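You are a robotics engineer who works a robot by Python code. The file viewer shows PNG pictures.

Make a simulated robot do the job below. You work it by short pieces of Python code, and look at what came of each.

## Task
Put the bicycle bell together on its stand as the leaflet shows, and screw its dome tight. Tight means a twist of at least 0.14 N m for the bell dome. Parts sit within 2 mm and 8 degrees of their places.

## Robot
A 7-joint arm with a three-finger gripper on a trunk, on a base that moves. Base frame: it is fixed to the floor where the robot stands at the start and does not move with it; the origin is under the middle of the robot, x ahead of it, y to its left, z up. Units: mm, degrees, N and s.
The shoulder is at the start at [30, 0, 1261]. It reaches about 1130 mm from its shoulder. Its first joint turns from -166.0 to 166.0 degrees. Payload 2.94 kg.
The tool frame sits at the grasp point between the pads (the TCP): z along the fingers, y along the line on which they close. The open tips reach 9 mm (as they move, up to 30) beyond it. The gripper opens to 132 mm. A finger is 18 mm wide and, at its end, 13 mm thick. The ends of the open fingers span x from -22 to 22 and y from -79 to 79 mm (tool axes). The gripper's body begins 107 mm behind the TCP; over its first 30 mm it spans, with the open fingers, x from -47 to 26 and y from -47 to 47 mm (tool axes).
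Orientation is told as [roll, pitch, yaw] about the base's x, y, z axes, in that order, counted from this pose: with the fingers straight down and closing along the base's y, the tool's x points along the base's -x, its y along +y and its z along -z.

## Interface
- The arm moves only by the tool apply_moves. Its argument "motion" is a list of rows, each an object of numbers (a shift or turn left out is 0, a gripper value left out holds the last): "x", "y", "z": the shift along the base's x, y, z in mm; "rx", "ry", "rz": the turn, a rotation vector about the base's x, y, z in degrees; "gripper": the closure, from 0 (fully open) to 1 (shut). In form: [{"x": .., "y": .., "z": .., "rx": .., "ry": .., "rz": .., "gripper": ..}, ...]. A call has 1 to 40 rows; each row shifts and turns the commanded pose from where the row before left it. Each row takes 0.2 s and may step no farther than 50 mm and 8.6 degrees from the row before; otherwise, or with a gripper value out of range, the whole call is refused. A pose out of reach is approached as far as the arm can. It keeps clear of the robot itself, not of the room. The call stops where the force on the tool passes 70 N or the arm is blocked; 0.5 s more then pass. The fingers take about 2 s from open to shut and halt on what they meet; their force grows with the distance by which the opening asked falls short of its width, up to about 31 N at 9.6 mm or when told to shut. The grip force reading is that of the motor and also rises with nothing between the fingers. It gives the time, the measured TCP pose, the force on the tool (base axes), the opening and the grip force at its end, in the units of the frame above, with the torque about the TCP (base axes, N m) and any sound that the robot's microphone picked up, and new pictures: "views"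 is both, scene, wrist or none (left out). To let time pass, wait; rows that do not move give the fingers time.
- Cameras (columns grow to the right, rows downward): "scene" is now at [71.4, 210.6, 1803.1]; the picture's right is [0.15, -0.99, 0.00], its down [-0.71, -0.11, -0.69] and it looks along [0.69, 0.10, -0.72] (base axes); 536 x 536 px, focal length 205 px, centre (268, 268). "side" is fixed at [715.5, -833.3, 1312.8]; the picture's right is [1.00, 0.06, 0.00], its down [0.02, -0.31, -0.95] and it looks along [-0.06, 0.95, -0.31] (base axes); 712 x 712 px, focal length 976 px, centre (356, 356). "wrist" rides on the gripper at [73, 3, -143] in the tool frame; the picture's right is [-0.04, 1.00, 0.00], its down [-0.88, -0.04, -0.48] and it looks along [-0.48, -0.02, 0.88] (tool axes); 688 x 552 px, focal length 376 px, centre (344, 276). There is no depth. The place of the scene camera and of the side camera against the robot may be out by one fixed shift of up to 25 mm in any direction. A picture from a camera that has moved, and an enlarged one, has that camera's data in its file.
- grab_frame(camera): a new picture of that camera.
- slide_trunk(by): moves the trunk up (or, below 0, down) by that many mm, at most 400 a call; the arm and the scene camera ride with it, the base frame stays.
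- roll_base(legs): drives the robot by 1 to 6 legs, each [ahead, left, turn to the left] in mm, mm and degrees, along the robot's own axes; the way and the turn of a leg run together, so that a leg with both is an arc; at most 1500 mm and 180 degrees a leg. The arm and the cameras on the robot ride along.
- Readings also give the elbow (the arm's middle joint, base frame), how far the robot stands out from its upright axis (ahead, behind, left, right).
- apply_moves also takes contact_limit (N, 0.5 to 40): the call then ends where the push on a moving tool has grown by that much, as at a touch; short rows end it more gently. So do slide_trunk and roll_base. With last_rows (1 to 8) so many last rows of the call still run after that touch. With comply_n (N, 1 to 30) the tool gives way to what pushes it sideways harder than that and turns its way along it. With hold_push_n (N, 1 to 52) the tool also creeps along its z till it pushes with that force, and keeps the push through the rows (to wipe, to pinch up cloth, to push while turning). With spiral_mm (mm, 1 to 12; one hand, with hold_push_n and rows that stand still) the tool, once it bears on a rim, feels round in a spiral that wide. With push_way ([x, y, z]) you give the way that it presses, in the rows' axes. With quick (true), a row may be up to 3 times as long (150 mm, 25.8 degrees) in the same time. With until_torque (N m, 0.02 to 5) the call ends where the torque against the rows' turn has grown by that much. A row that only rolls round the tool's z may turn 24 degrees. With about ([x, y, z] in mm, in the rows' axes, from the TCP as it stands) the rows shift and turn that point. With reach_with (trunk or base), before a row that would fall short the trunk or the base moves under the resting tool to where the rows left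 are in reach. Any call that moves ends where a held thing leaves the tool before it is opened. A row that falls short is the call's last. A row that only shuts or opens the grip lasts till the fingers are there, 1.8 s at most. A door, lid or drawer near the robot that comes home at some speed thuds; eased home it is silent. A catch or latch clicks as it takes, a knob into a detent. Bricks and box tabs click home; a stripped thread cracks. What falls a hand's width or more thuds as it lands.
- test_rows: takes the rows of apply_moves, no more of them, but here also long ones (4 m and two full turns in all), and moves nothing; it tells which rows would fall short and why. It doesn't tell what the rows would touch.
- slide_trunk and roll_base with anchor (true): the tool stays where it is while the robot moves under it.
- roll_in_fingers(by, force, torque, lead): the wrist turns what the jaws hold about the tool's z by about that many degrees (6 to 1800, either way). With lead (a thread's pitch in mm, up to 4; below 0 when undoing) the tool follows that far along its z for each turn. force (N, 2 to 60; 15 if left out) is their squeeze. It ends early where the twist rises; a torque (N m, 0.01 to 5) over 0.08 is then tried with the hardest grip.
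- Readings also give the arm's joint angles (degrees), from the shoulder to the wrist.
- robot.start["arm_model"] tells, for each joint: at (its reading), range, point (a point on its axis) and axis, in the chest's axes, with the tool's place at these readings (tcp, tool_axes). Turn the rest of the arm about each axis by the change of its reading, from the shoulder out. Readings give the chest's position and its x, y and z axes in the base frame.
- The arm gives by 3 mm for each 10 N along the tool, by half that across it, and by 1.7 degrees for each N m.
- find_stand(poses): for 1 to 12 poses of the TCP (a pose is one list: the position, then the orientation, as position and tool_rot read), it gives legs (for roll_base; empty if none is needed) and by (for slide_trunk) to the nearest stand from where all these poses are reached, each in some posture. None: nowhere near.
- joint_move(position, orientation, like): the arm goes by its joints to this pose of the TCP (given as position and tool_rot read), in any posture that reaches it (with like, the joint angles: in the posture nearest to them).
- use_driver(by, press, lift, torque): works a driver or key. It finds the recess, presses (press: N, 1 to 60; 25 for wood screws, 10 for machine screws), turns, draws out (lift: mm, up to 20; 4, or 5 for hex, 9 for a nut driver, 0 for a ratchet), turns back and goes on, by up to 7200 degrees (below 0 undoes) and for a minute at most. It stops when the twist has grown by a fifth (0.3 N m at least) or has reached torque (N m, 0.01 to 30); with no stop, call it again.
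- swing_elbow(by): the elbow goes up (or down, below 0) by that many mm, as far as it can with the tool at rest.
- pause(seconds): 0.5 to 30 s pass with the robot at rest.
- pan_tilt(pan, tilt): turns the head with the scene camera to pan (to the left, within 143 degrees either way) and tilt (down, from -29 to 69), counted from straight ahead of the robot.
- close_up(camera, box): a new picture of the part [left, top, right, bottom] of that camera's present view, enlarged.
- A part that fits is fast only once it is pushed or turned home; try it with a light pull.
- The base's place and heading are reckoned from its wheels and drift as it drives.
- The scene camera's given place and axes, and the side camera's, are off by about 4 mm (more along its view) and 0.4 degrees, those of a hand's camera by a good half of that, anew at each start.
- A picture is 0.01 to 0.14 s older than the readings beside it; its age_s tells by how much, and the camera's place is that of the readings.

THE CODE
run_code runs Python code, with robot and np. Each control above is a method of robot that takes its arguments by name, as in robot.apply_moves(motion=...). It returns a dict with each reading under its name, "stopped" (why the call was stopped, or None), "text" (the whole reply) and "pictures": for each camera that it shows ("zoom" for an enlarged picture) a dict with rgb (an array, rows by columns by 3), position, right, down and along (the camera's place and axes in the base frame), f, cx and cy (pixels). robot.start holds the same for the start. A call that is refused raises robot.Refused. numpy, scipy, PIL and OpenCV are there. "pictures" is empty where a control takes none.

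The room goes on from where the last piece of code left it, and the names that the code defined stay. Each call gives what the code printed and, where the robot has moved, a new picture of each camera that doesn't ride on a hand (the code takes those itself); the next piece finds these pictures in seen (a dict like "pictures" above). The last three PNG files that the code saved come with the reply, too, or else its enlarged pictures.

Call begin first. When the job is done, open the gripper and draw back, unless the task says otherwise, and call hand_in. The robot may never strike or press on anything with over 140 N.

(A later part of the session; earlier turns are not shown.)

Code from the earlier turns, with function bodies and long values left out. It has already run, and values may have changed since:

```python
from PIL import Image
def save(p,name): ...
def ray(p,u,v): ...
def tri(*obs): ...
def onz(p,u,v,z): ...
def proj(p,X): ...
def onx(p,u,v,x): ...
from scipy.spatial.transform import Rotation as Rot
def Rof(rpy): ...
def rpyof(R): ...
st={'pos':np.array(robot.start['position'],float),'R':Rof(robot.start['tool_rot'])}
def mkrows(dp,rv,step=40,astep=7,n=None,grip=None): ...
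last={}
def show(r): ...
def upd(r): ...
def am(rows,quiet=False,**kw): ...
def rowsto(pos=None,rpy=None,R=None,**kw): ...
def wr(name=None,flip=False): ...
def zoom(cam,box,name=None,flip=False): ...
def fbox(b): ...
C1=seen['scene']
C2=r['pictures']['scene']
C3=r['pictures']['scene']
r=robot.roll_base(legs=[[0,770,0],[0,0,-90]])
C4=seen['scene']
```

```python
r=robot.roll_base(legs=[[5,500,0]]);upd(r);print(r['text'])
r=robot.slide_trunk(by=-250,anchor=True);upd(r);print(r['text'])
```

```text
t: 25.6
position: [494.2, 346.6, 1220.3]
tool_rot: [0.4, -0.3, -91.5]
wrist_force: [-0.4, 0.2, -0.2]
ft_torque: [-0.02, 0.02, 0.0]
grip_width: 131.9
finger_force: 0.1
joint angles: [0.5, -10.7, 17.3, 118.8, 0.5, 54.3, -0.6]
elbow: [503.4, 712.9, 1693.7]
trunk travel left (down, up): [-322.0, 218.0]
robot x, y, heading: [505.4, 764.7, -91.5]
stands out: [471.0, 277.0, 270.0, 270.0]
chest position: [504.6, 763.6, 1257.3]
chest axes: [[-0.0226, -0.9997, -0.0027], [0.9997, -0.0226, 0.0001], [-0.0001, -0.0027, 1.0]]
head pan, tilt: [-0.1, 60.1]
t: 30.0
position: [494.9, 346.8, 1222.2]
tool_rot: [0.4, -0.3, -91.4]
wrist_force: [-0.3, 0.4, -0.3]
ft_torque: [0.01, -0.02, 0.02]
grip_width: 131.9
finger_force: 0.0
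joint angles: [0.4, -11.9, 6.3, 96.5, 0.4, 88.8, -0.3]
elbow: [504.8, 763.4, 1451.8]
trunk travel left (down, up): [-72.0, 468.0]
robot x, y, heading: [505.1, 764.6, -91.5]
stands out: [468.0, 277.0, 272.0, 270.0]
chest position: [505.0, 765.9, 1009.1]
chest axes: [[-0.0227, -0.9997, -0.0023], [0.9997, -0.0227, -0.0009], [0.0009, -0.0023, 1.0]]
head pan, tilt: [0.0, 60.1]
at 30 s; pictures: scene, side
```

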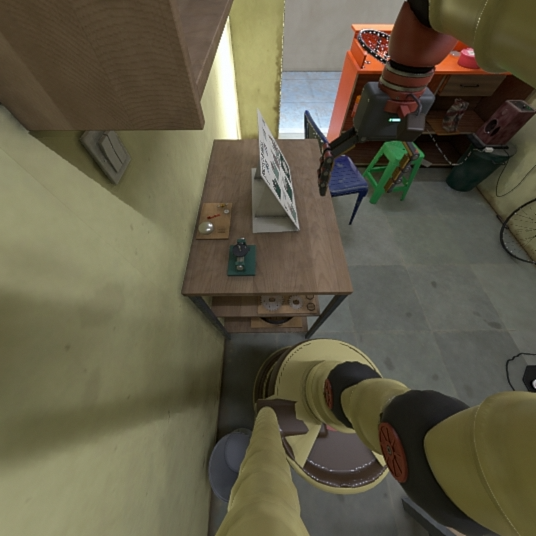

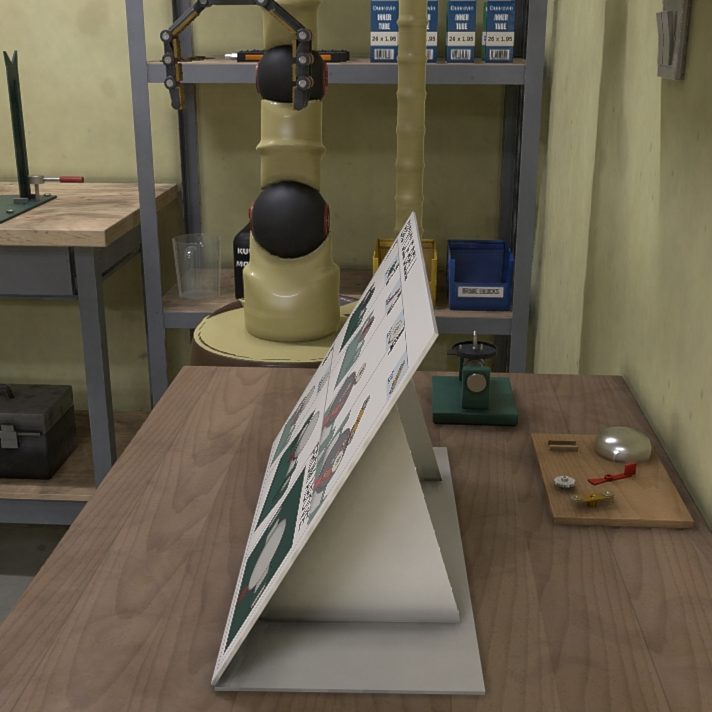

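```python
r=robot.pan_tilt(pan=10,tilt=45);upd(r);C5=r['pictures']['scene']
print({k:v for k,v in C5.items() if k!='rgb'})
c=proj(C5,[860,200,880]);print(c)
Z5=zoom('scene',[c[0]-50,c[1]-50,c[0]+50,c[1]+50],'z1.png')
for P in ([790,310,950,0,0,-90],[880,70,885,0,0,-90],[900,40,885,0,0,0],[950,190,890,0,0,0],[900,40,1000,0,0,-90]):
    print(P,robot.find_stand(poses=[P])['text'].replace('\n',' '))
```

```text
{'position': array([ 712.2,  690.7, 1554.2]), 'right': array([-9.885e-01, -1.514e-01,  5.000e-04]), 'down': array([-0.1077,  0.7006, -0.7054]), 'along': array([ 0.1064, -0.6973, -0.7089]), 'f': 205.0, 'cx': 268.0, 'cy': 268.0, 'age_s': 0.035}
[250.3 296.4]
[790, 310, 950, 0, 0, -90] legs: [] by: 0.0
[880, 70, 885, 0, 0, -90] legs: [] by: 100.0
[900, 40, 885, 0, 0, 0] legs: [] by: 100.0
[950, 190, 890, 0, 0, 0] legs: [] by: 100.0
[900, 40, 1000, 0, 0, -90] legs: [] by: 200.0
at 31 s; pictures: scene, side, z1.png
```

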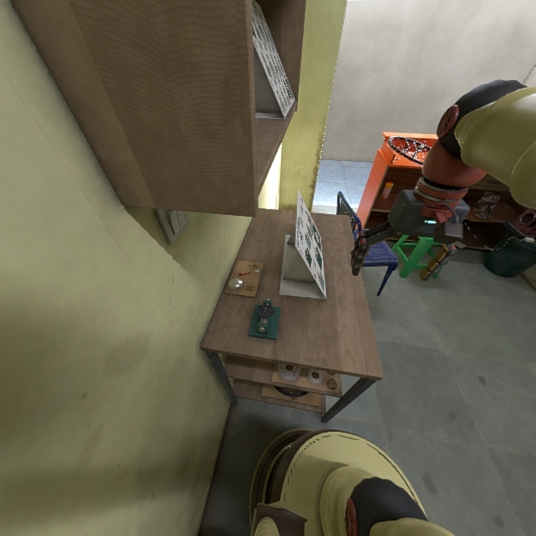

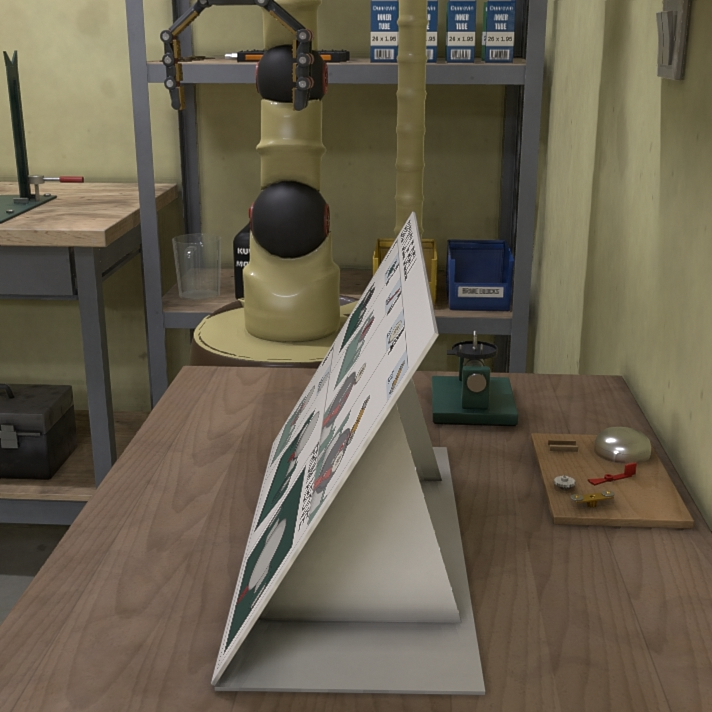

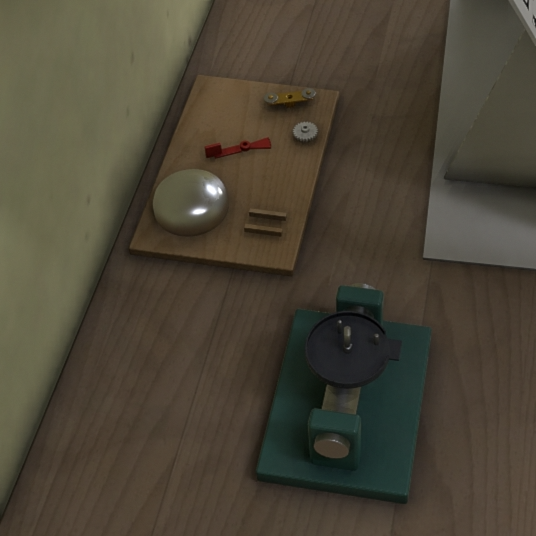

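```python
SZ=zoom('side',[420,310,712,550],'z1.png')
for n,a,b in [('post top',(346,327),(134,116)),('lever hub',(245,145),(460,468)),('gear hub',(305,127),(353,471)),('rotor',(290,96),(421,518)),('tray c1',(293,270),(271,365)),('tray c2',(339,91),(325,570)),('tray c3',(198,75),(666,575)),('dome',(190,200),(495,390))]:
    print(n,tri((Z5,*a),(SZ,*b)))
S1=seen['side']
print('leaf corner',tri((C5,299,213),(S1,414,212)), tri((C5,299,191),(S1,437,334)))
print('table corner', tri((C5,200,347),(S1,623,376)),tri((C5,382,377),(S1,184,366)))
print('shelf', tri((C5,256,216),(C4,10,245)),onx(C5,256,216,810),onx(C5,123,207,990),onx(C5,296,108,810), onx(C5,259,192,810))
AM=robot.start['arm_model']
def fk(q,chest=None,axes=None):
    chest=np.array(last['chest position']) if chest is None else chest
    axes=np.array(last['chest axes']).T if axes is None else axes
    R=np.eye(3);t=np.zeros(3);pts=[]
    for i in range(7):
        p=np.array(AM['point'][i]);a=np.array(AM['axis'][i]);a=a/np.linalg.norm(a)
        pts.append(R@p+t)
        Ri=Rot.from_rotvec(a*np.radians(q[i]-AM['at'][i])).as_matrix()
        t=t+R@(p-Ri@p);R=R@Ri
    pts.append(R@np.array(AM['tcp'])+t)
    return np.array([axes@p+chest for p in pts]).round(0), axes@R@np.array(AM['tool_axes']).T
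print(fk(last['joint angles']),last['position'])
```

```text
post top (array([785.8, 302.9, 970.3]), [3.8, 3.8])
lever hub (array([910.2,  80.6, 886. ]), [5.4, 5.4])
gear hub (array([862.9,  59.8, 893.5]), [5.3, 5.3])
rotor (array([883.7,  22.3, 891.3]), [5.8, 5.8])
tray c1 (array([845.7, 199. , 881.5]), [5.0, 5.0])
tray c2 (array([844.5,  -1.2, 880.1]), [5.4, 5.4])
tray c3 (array([973. ,  -2.2, 881.6]), [5.6, 5.6])
dome (array([938. , 150.6, 891.5]), [5.2, 5.2])
leaf corner (array([ 707.7,   12.1, 1165.8]), [6.1, 6.1]) (array([ 719.9, -243.4, 1132.9]), [10.2, 10.2])
table corner (array([992.3, 427.1, 872.1]), [6.5, 6.5]) (array([397.7, 433.9, 873.8]), [0.1, 0.1])
shelf (array([ 768.4,  437. , 1399.3]), [0.3, 0.3]) [ 810.   248.5 1283.6] [ 990.   425.8 1388.6] [  810.  -1540.3  1275. ] [ 810.   200.8 1323.6]
(array([[ 501.,  739.,  832.],
       [ 500.,  739., 1010.],
       [ 501.,  785., 1229.],
       [ 500.,  765., 1456.],
       [ 496.,  632., 1495.],
       [ 487.,  352., 1491.],
       [ 488.,  351., 1421.],
       [ 490.,  350., 1223.]]), array([[ 0.02630968,  0.99958648,  0.00920259],
       [ 0.99959543, -0.02626558, -0.00709738],
       [-0.00683154,  0.00943868, -0.99995738]])) [494.9, 346.6, 1221.9]
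at 31 s; pictures: z1.png
```

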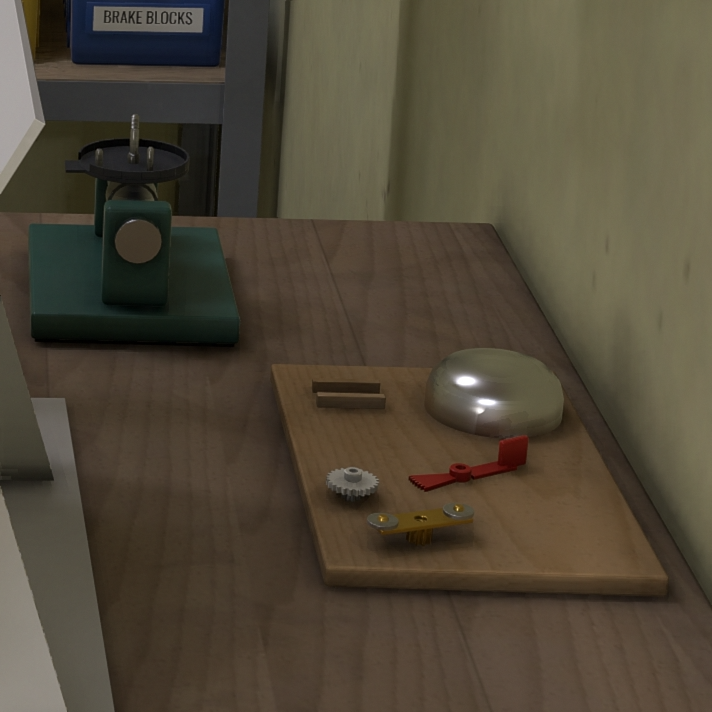

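```python
def boxd(p,lo,hi): return np.linalg.norm(np.maximum(0,np.maximum(np.array(lo)-p,p-np.array(hi))))
def clear():
    P,_=fk(last['joint angles']);pts=np.vstack([np.linspace(P[i],P[i+1],20) for i in range(1,7)])
    sh=min(boxd(p,[770,-700,1385],[1000,435,1850]) for p in pts)
    lf=min(boxd(p,[600,-270,868],[735,170,1140]) for p in pts)
    wl=995-pts[:,0].max()
    print('   axis clearance: shelf %.0f leaflet %.0f wall %.0f'%(sh,lf,wl))
am(rowsto([560,340,1030],[0,0,-90]));clear()
am(rowsto([660,330,1030],[0,0,-90]));clear()
print(fk(last['joint angles'])[0])
for P in ([786,310,1020],[884,22,990],[884,22,895],[938,150,890]):
    print(P,robot.test_rows(motion=rowsto(P,[0,0,-90]))['text'])
```

```text
t 32.8 pos [560.6, 339.9, 1027.8] rot [0.0, 0.2, -90.0] F [0.1, 0.8, 0.2] T [0.05, -0.03, 0.01] w 131.9 ff 0.2 stop None
   q [-9.4, -12.9, 18.0, 111.6, 0.0, 63.4, 8.1] elb [505.3, 724.7, 1444.2]
   >> joints allow a turn about the tool's z of: [160.0, -180.0]
   axis clearance: shelf 229 leaflet 178 wall 437
t 34.4 pos [661.5, 330.4, 1031.3] rot [0.2, -0.1, -90.1] F [-0.2, -0.4, -0.4] T [0.0, 0.03, 0.03] w 131.9 ff 0.1 stop None
   q [-22.2, -8.6, 17.8, 106.9, 0.1, 63.7, 21.0] elb [521.5, 697.9, 1443.2]
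   >> joints allow a turn about the tool's z of: [150.0, -190.0]
   axis clearance: shelf 142 leaflet 163 wall 338
[[ 502.  738.  831.]
 [ 502.  738. 1009.]
 [ 490.  769. 1231.]
 [ 517.  697. 1445.]
 [ 566.  569. 1424.]
 [ 656.  334. 1300.]
 [ 656.  334. 1230.]
 [ 657.  333. 1032.]]
[786, 310, 1020] every row is in reach
[884, 22, 990] every row is in reach
[884, 22, 895] every row is in reach
[938, 150, 890] every row is in reach
at 34 s; pictures: scene, side
```

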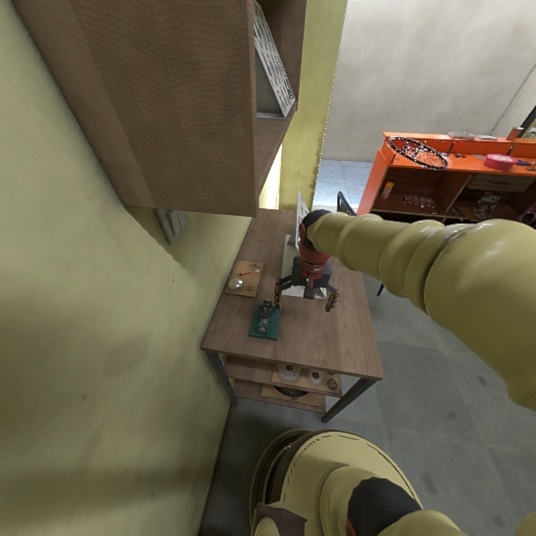

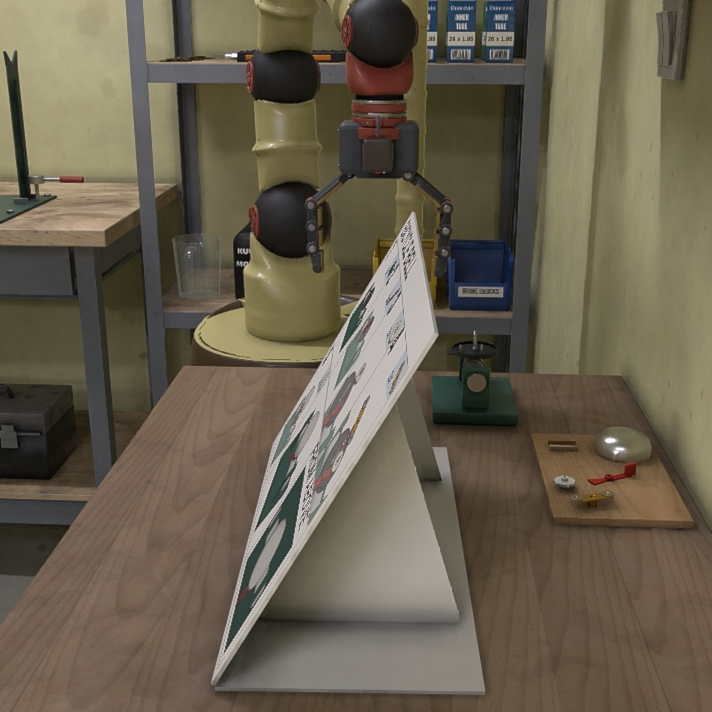

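```python
am(rowsto([730,320,1015],[0,0,-90]));clear()
am(rowsto([786,310,1010],[0,0,-90]));clear()
Wa=wr('w.png',True)
def zat(cam,X,half,name=None,flip=None,p=None):
    if p is None: p=robot.grab_frame(camera=cam)['pictures'][cam]
    c=proj(p,X);h,w=p['rgb'].shape[:2];hy=half*h/w
    x0=min(max(c[0]-half,0),w-2*half);y0=min(max(c[1]-hy,0),h-2*hy)
    return zoom(cam,[x0,y0,x0+2*half,y0+2*hy],name,False if flip is None else flip)
Za=zat('wrist',[786,303,952],75,'z1.png')
print({k:v for k,v in Za.items() if k!='rgb'})
```

```text
t 35.3 pos [729.3, 320.5, 1014.2] rot [-0.5, -0.1, -90.1] F [0.7, -0.4, -0.3] T [0.03, -0.02, 0.0] w 131.9 ff 0.0 stop None
   q [-29.8, -3.3, 18.2, 102.4, -0.4, 62.6, 28.9] elb [545.6, 662.4, 1438.2]
   >> joints allow a turn about the tool's z of: [140.0, -200.0]
   axis clearance: shelf 100 leaflet 153 wall 269
t 36.3 pos [786.4, 308.5, 1009.6] rot [0.1, 0.0, -89.8] F [0.2, -0.3, -0.7] T [0.0, -0.04, 0.02] w 131.9 ff 0.1 stop None
   q [-34.5, 1.7, 17.8, 97.3, 0.2, 62.9, 32.9] elb [572.1, 635.0, 1430.4]
   >> joints allow a turn about the tool's z of: [140.0, -200.0]
   axis clearance: shelf 69 leaflet 149 wall 213
{'position': array([ 788.5,  382.3, 1152.6]), 'right': array([ 0.9993, -0.0371,  0.0023]), 'down': array([-0.0336, -0.8788,  0.476 ]), 'along': array([-0.0156, -0.4759, -0.8794]), 'f': 1724.7, 'cx': 344.0, 'cy': 483.2, 'age_s': 0.04}
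at 36 s; pictures: scene, side, w.png, z1.png
```

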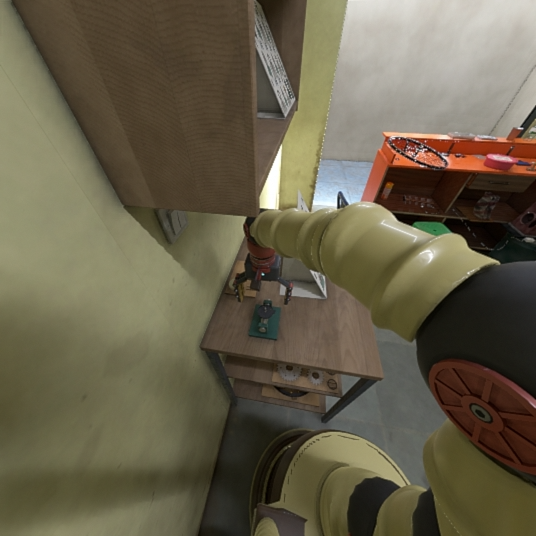

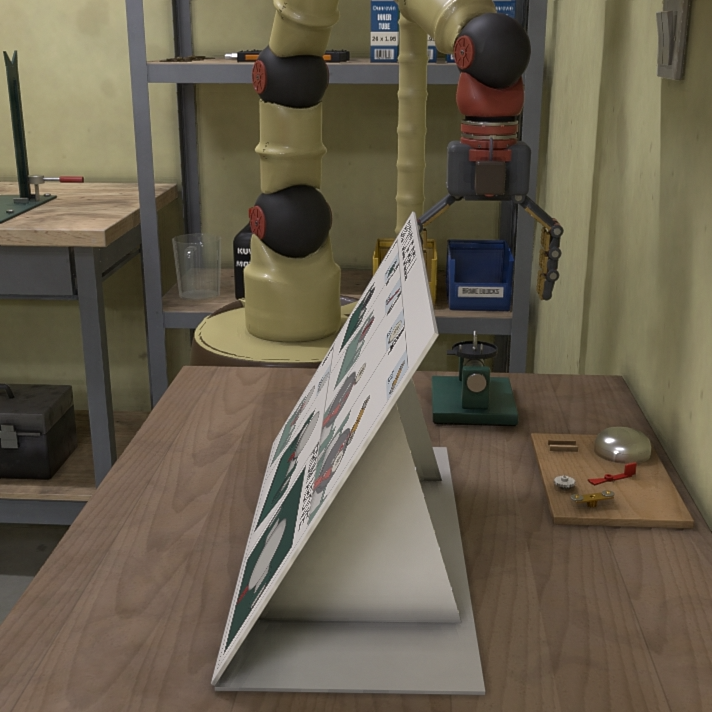

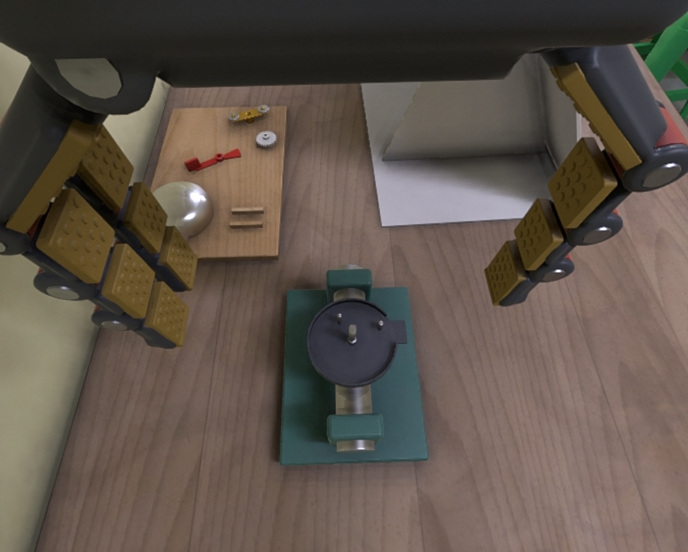

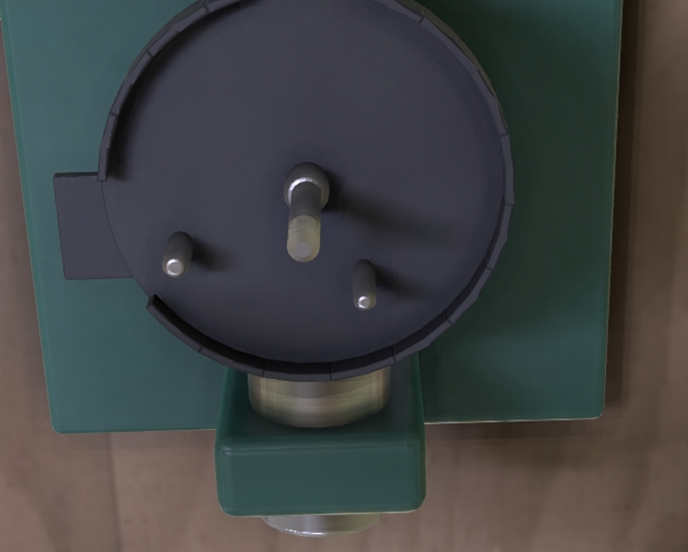

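```python
r=robot.swing_elbow(by=-70);upd(r);show(r);clear();print(fk(last['joint angles'])[0]); print(r['trunk travel left (down, up)'])
```

```text
t 37.8 pos [786.5, 308.5, 1009.6] rot [0.2, 0.0, -89.8] F [0.5, -1.2, 0.3] T [-0.01, 0.02, 0.01] w 131.9 ff 0.0 stop None
   q [-34.5, 1.2, 16.8, 95.7, 0.2, 66.0, 32.9] elb [567.0, 642.5, 1409.4]
   axis clearance: shelf 73 leaflet 149 wall 211
[[ 504.  737.  808.]
 [ 504.  737.  986.]
 [ 507.  733. 1210.]
 [ 566.  642. 1410.]
 [ 641.  526. 1395.]
 [ 782.  311. 1282.]
 [ 783.  311. 1212.]
 [ 784.  311. 1014.]]
[-72.0, 468.0]
at 38 s; pictures: scene, side
```

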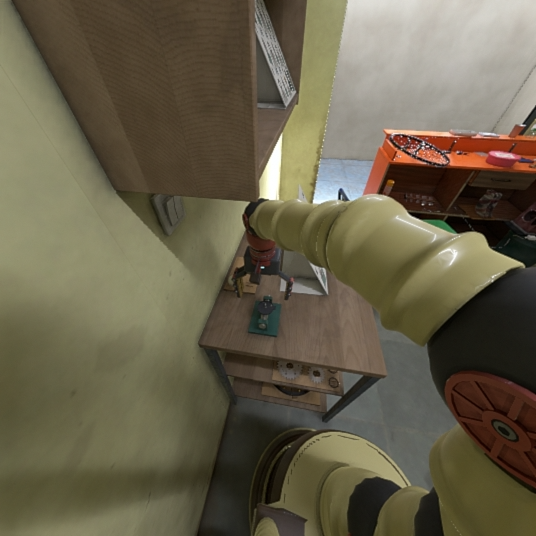

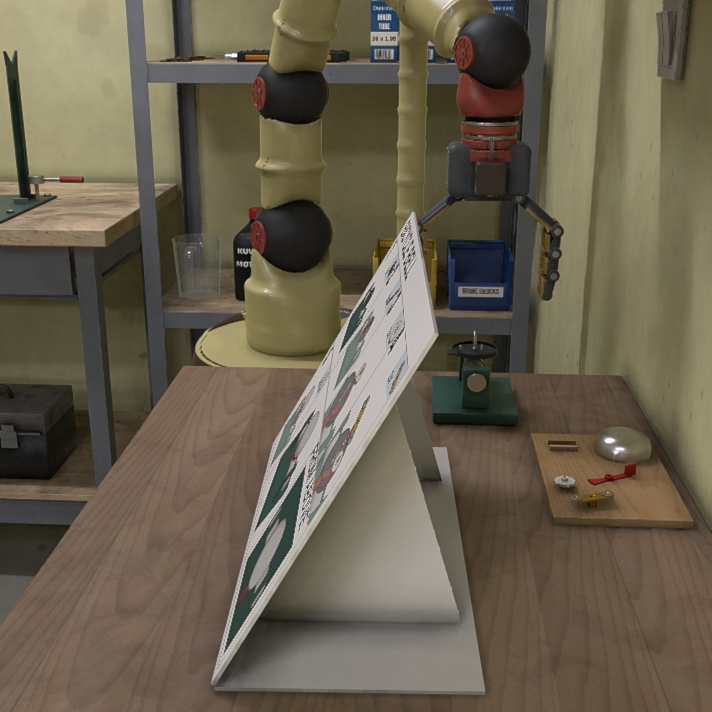

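```python
am(rowsto([850,280,990],[0,0,-90]));clear()
def grip(g,extra=1,quiet=False):
    return am([{'gripper':float(g)}]+[{} if False else {'x':0.0}]*extra,quiet=quiet)
ims=[];GP={}
for g in (0.5,0.75,0.9,1.0):
    r=grip(g,3)
    p=zat('side',st['pos']+[0,0,10],60);GP[g]=(p,st['pos'].copy(),r['grip_width'])
    w=zoom('wrist',[194,130,494,430])
    GP[g]+= (w,)
    ims.append(np.vstack([np.array(Image.fromarray(p['rgb']).resize((400,400))),np.array(Image.fromarray(w['rgb']).resize((400,321)))]))
Image.fromarray(np.hstack(ims)).save('g.png')
```

```text
t 38.9 pos [850.2, 282.0, 991.4] rot [0.1, 0.0, -90.4] F [0.4, 0.8, 0.1] T [-0.02, -0.05, -0.01] w 131.9 ff 0.1 stop None
   q [-38.3, 9.6, 16.6, 88.3, 0.2, 65.3, 37.2] elb [610.7, 598.2, 1396.0]
   >> joints allow a turn about the tool's z of: [130.0, -210.0]
   axis clearance: shelf 52 leaflet 158 wall 150
t 40.9 pos [851.0, 280.9, 991.2] rot [-0.1, -0.2, -90.2] F [-0.5, -0.2, 0.6] T [-0.05, -0.01, 0.01] w 65.5 ff 0.1 stop None
   q [-38.4, 9.6, 16.6, 88.3, -0.1, 65.1, 37.4] elb [610.7, 598.2, 1396.0]
   >> mean force: [0.06, 0.07, -0.2]
   >> joints allow a turn about the tool's z of: [130.0, -210.0]
t 42.7 pos [849.6, 281.4, 990.9] rot [-0.1, -0.2, -90.2] F [-0.9, 0.5, 1.4] T [-0.03, 0.01, 0.0] w 32.4 ff 0.0 stop None
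   q [-38.4, 9.6, 16.6, 88.4, -0.1, 65.2, 37.4] elb [610.7, 598.2, 1396.0]
   >> mean force: [0.04, 0.0, 0.01]
   >> joints allow a turn about the tool's z of: [130.0, -210.0]
t 44.3 pos [849.5, 281.2, 991.1] rot [-0.2, -0.1, -90.2] F [-0.6, -0.3, -1.0] T [-0.01, 0.01, 0.02] w 13.8 ff 0.0 stop None
   q [-38.4, 9.6, 16.6, 88.3, -0.1, 65.3, 37.4] elb [610.7, 598.2, 1396.0]
   >> mean force: [-0.04, 0.17, 0.03]
   >> joints allow a turn about the tool's z of: [130.0, -210.0]
t 45.7 pos [849.9, 280.9, 991.8] rot [-0.2, -0.1, -90.2] F [-0.2, 0.5, 0.0] T [0.02, 0.01, -0.02] w 0.0 ff 26.1 stop None
   q [-38.4, 9.8, 16.6, 88.1, -0.1, 65.4, 37.4] elb [609.7, 596.9, 1395.8]
   >> mean force: [0.07, 0.01, -0.11]
   >> joints allow a turn about the tool's z of: [130.0, -210.0]
at 46 s; pictures: scene, side, g.png
```

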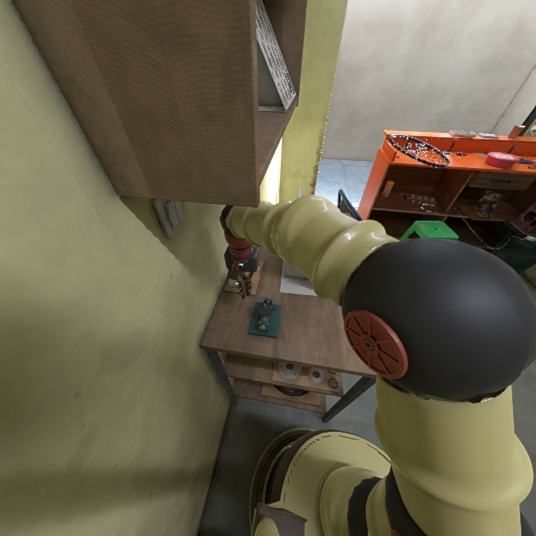

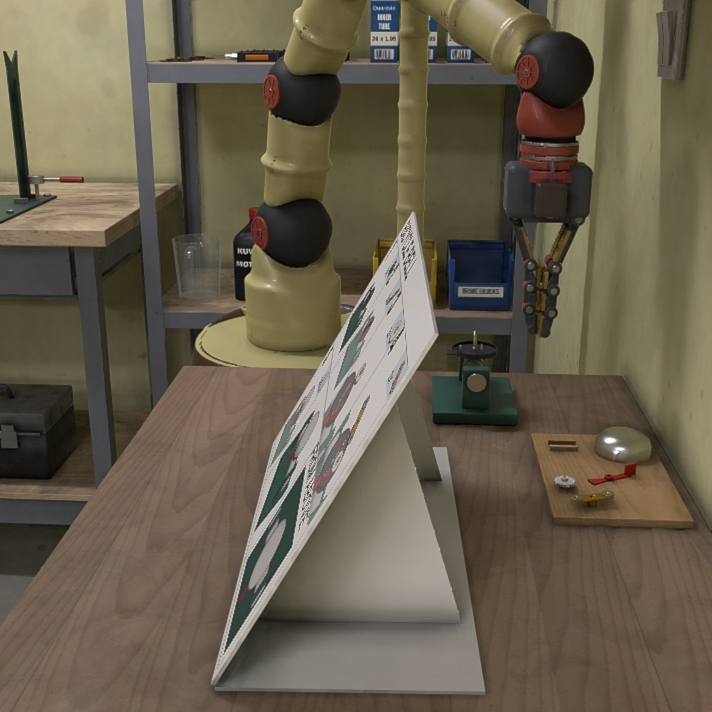

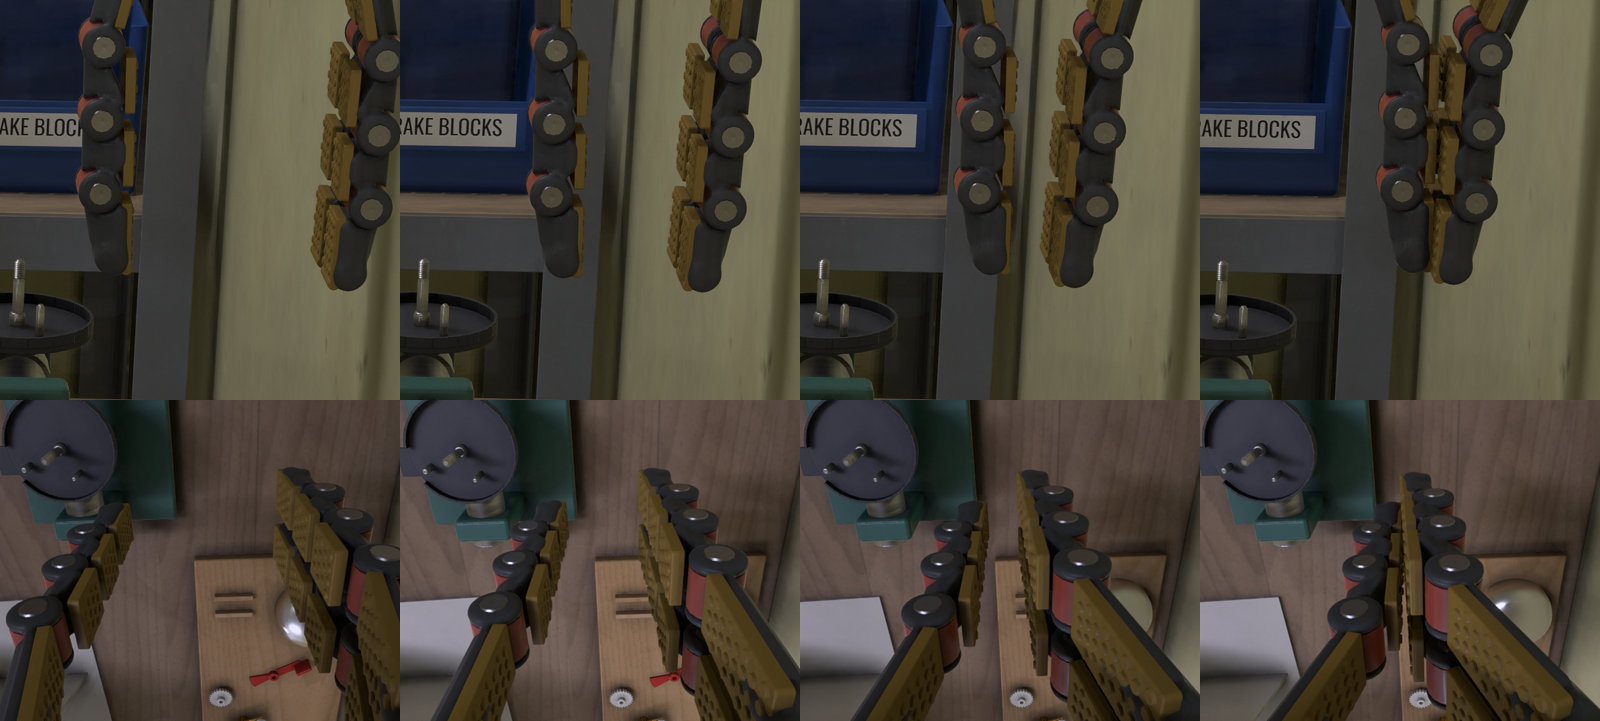

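```python
C6=seen['scene']
Z6=zoom('scene',[215,170,305,260],'z1.png')
am(rowsto([850,200,985],[0,0,-90],grip=0.75));clear()
print(tri((C6,256,206),(C1,243,205)),tri((C5,256,216),(C1,243,205)),tri((C5,256,216),(C1,240,207)))
print(onz(C6,256,206,1385),onz(C6,118,196,1385))
Image.fromarray(C1['rgb'][160:240,210:290]).resize((640,640),Image.BICUBIC).save('z2.png')
Image.fromarray(C4['rgb'][200:280,0:80]).resize((640,640),Image.BICUBIC).save('z3.png')
```

```text
t 46.9 pos [850.9, 199.8, 985.2] rot [0.3, 0.1, -89.8] F [-0.2, -1.0, -1.3] T [-0.02, 0.01, 0.01] w 33.2 ff 0.1 stop None
   q [-33.9, 19.4, 14.7, 78.1, 0.3, 67.5, 32.3] elb [630.6, 542.0, 1375.8]
   >> joints allow a turn about the tool's z of: [140.0, -200.0]
   axis clearance: shelf 56 leaflet 115 wall 148
(array([ 779.1,  410.2, 1389.4]), [5.8, 5.8]) (array([ 777.4,  410.4, 1389.4]), [6.9, 6.9]) (array([ 772.8,  418.9, 1388.8]), [1.0, 1.0])
[ 775.9  412.3 1385. ] [1000.7  415.2 1385. ]
at 47 s; pictures: scene, side, z1.png, z2.png, z3.png
```

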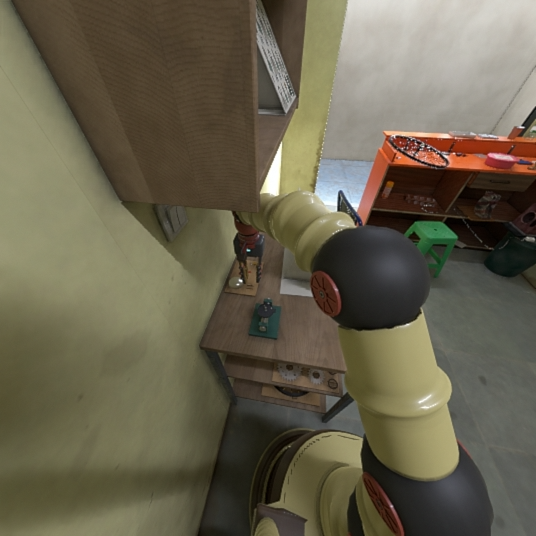

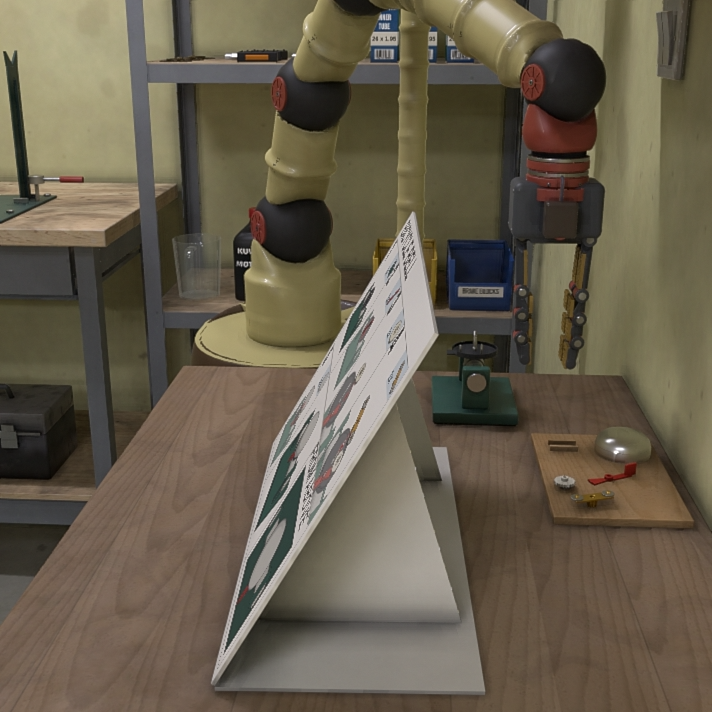

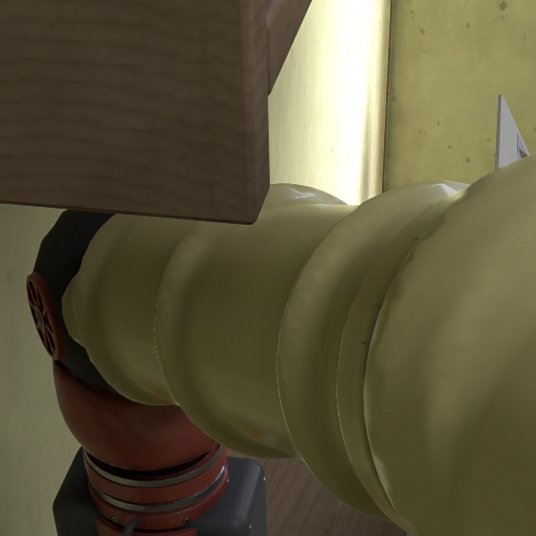

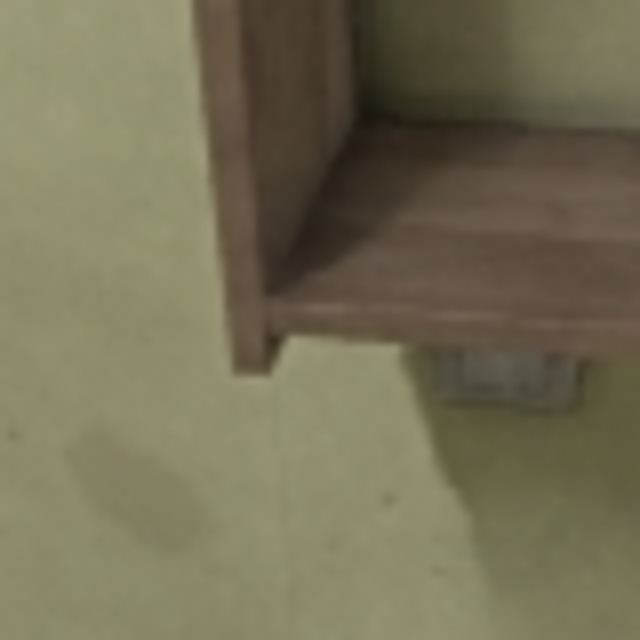

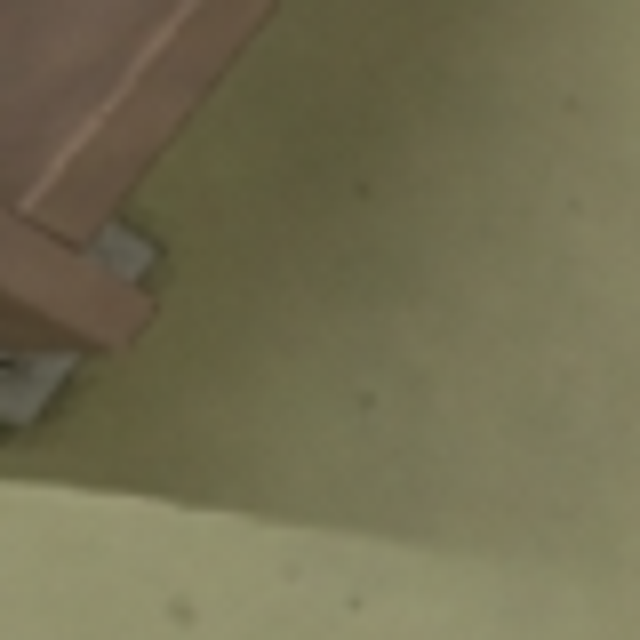

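```python
def clear():
    P,_=fk(last['joint angles']);pts=np.vstack([np.linspace(P[i],P[i+1],40) for i in range(1,7)])
    sh=min(min(boxd(p,[774,392,1387],[1000,417,1850]),boxd(p,[774,-700,1405],[1000,417,1850])) for p in pts)
    lf=min(boxd(p,[600,-270,868],[735,170,1140]) for p in pts)
    wl=995-pts[:,0].max()
    print('   axis clearance: shelf %.0f leaflet %.0f wall %.0f chestz %.0f'%(sh,lf,wl,last['chest position'][2]))
clear()
r=robot.slide_trunk(by=-65,anchor=True);upd(r);show(r);clear();print(r['trunk travel left (down, up)'])
for P in ([884,22,960],[884,22,915],[938,150,900],[910,80,980]):
    for yaw in (-90,0):
        print(P,yaw,robot.test_rows(motion=rowsto(P,[0,0,yaw]))['text'])
```

```text
axis clearance: shelf 62 leaflet 115 wall 148 chestz 1002
t 48.5 pos [850.2, 199.5, 984.5] rot [0.3, 0.1, -89.8] F [0.0, 0.3, 0.3] T [0.01, 0.02, -0.02] w 33.2 ff 0.0 stop None
   q [-33.9, 18.8, 12.1, 73.7, 0.2, 75.0, 32.3] elb [625.2, 548.7, 1321.3]
   axis clearance: shelf 87 leaflet 115 wall 149 chestz 939
[-1.0, 539.0]
[884, 22, 960] -90 every row is in reach
[884, 22, 960] 0 every row is in reach
[884, 22, 915] -90 every row is in reach
[884, 22, 915] 0 every row is in reach
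[938, 150, 900] -90 every row is in reach
[938, 150, 900] 0 every row is in reach
[910, 80, 980] -90 every row is in reach
[910, 80, 980] 0 every row is in reach
at 48 s; pictures: scene, side
```

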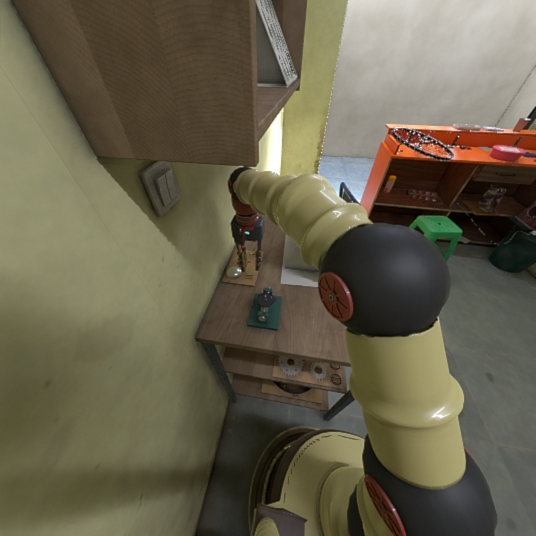

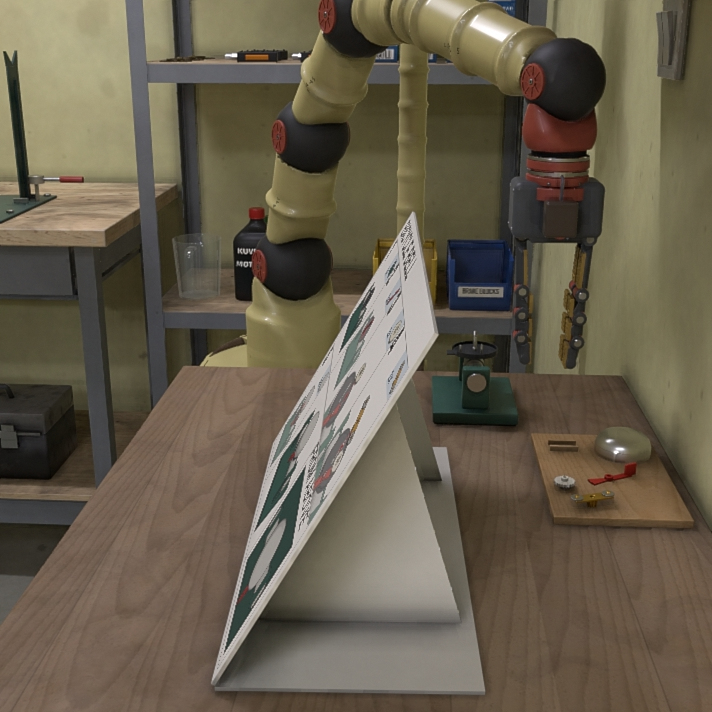

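```python
am(rowsto([885,70,955],[0,0,-90],grip=0.2));clear()
r=am([{'x':0.}]*3,quiet=True)
T1=wr('w.png')
T1a=zat('wrist',[910,80,886],62,'z1.png')
T1b=zat('wrist',[874,42,891],70,'z2.png')
```

```text
t 49.7 pos [885.7, 70.8, 953.5] rot [-0.3, 0.4, -90.0] F [0.1, -0.1, -0.7] T [-0.02, -0.02, -0.02] w 103.3 ff 0.0 stop None
   q [-31.0, 42.8, 4.6, 47.6, 0.0, 84.9, 29.9] elb [674.8, 439.9, 1225.3]
   >> joints allow a turn about the tool's z of: [140.0, -200.0]
   axis clearance: shelf 156 leaflet 126 wall 115 chestz 938
at 50 s; pictures: scene, side, w.png, z1.png, z2.png
```

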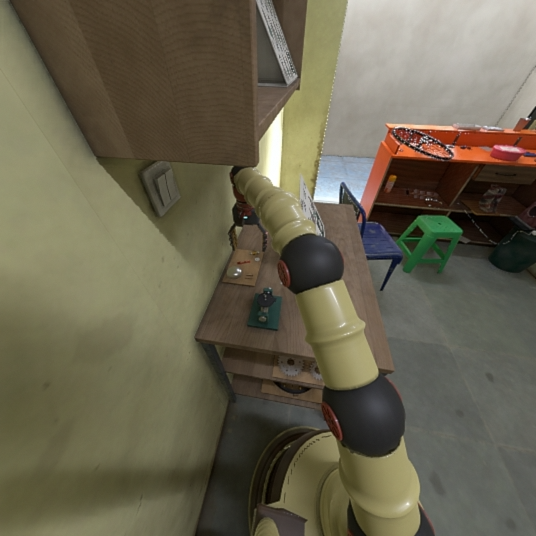

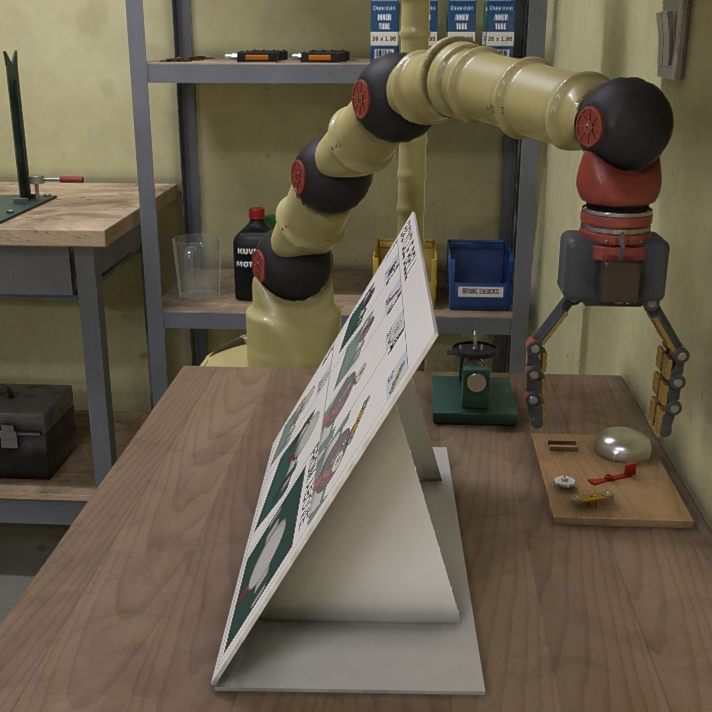

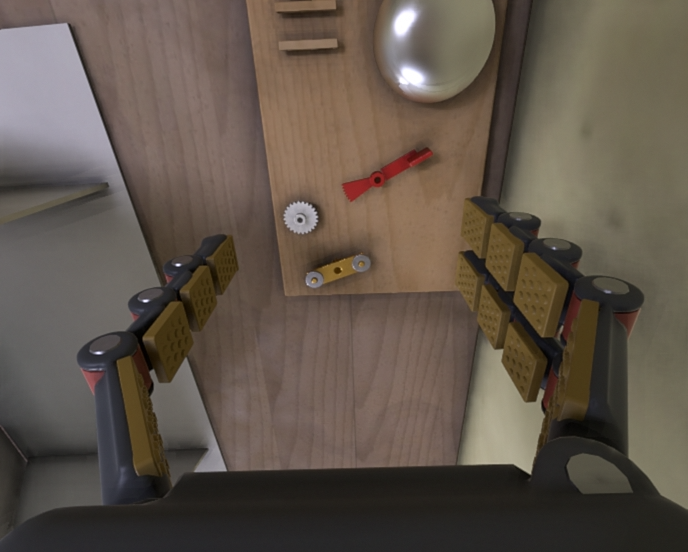

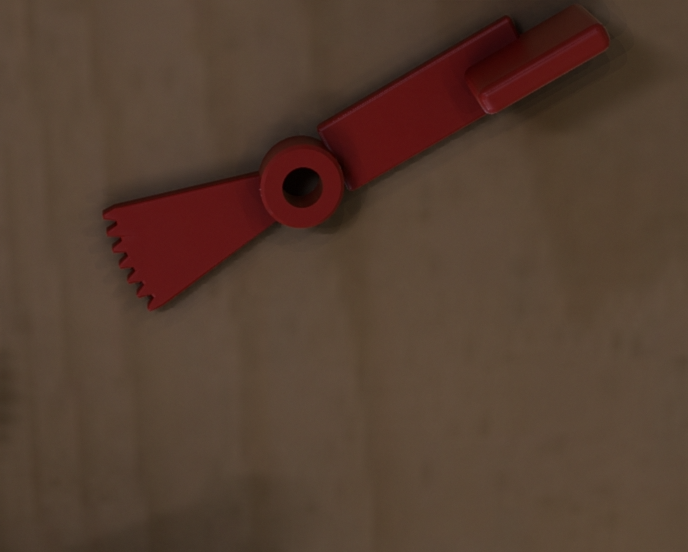

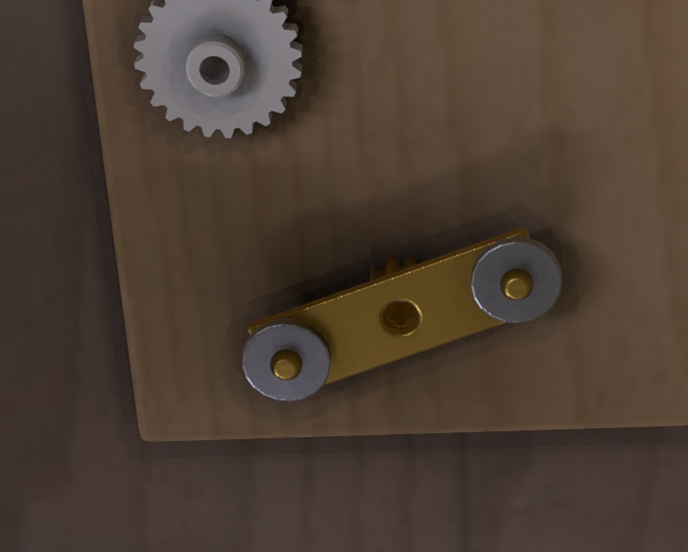

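```python
import cv2
def settle(n=3): return am([{'x':0.}]*n,quiet=True)
def goto(pos=None,rpy=None,grip=None,n=3,quiet=False,R=None,**kw):
    rows=rowsto(pos,rpy,R=R,grip=grip,**{k:kw.pop(k) for k in ('step','astep') if k in kw})
    r=am(rows+[{'x':0.}]*n,quiet=True,**kw)
    if not quiet and not r['stopped']: print('pos',r['position'],'rot',r['tool_rot'],'w',r['grip_width'],'ff',r['finger_force'],'mF',r.get('mean force'))
    return r
V=[]
def snap(pts,half=57.5):
    p=robot.grab_frame(camera='wrist')['pictures']['wrist']
    d={'full':p,'pos':st['pos'].copy(),'R':st['R'].copy()}
    for n,X in pts.items(): d[n]=zat('wrist',X,half,p=p)
    return d
PT={'lever':[910,82,886],'gear':[863,58,893],'rotor':[884,22,891]}
V.append(snap(PT))
goto([885,60,955],[0,0,-45]);clear();V.append(snap(PT))
goto([890,55,955],[0,0,0]);clear();V.append(snap(PT))
goto([885,55,955],[0,0,-135]);clear();V.append(snap(PT))
def sheet(ps,name,cols=2,gain=1.6):
    ims=[np.clip(np.asarray(p['rgb'] if isinstance(p,dict) else p).astype(float)*gain,0,255).astype(np.uint8) for p in ps]
    h=max(i.shape[0] for i in ims);w=max(i.shape[1] for i in ims)
    ims=[np.pad(i,((0,h-i.shape[0]),(0,w-i.shape[1]),(0,0))) for i in ims]
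    while len(ims)%cols: ims.append(np.zeros_like(ims[0]))
    Image.fromarray(np.vstack([np.hstack(ims[i:i+cols]) for i in range(0,len(ims),cols)])).save(name)
sheet([v['lever'] for v in V],'a.png');sheet([v['gear'] for v in V],'b.png');sheet([v['rotor'] for v in V],'c.png')
```

```text
pos [884.0, 59.8, 955.6] rot [0.0, 0.3, -45.2] w 105.1 ff 0.2 mF [-0.18, 0.06, -0.23]
   axis clearance: shelf 163 leaflet 123 wall 115 chestz 939
pos [889.7, 53.5, 956.1] rot [0.3, -0.2, 0.1] w 105.1 ff 0.0 mF [0.18, 0.01, -0.22]
   axis clearance: shelf 170 leaflet 119 wall 108 chestz 939
pos [885.6, 57.1, 953.3] rot [-0.1, -0.6, -134.9] w 105.1 ff 0.0 mF [-0.39, -0.29, -0.19]
   axis clearance: shelf 165 leaflet 122 wall 112 chestz 939
at 60 s; pictures: scene, side, a.png, b.png, c.png
```

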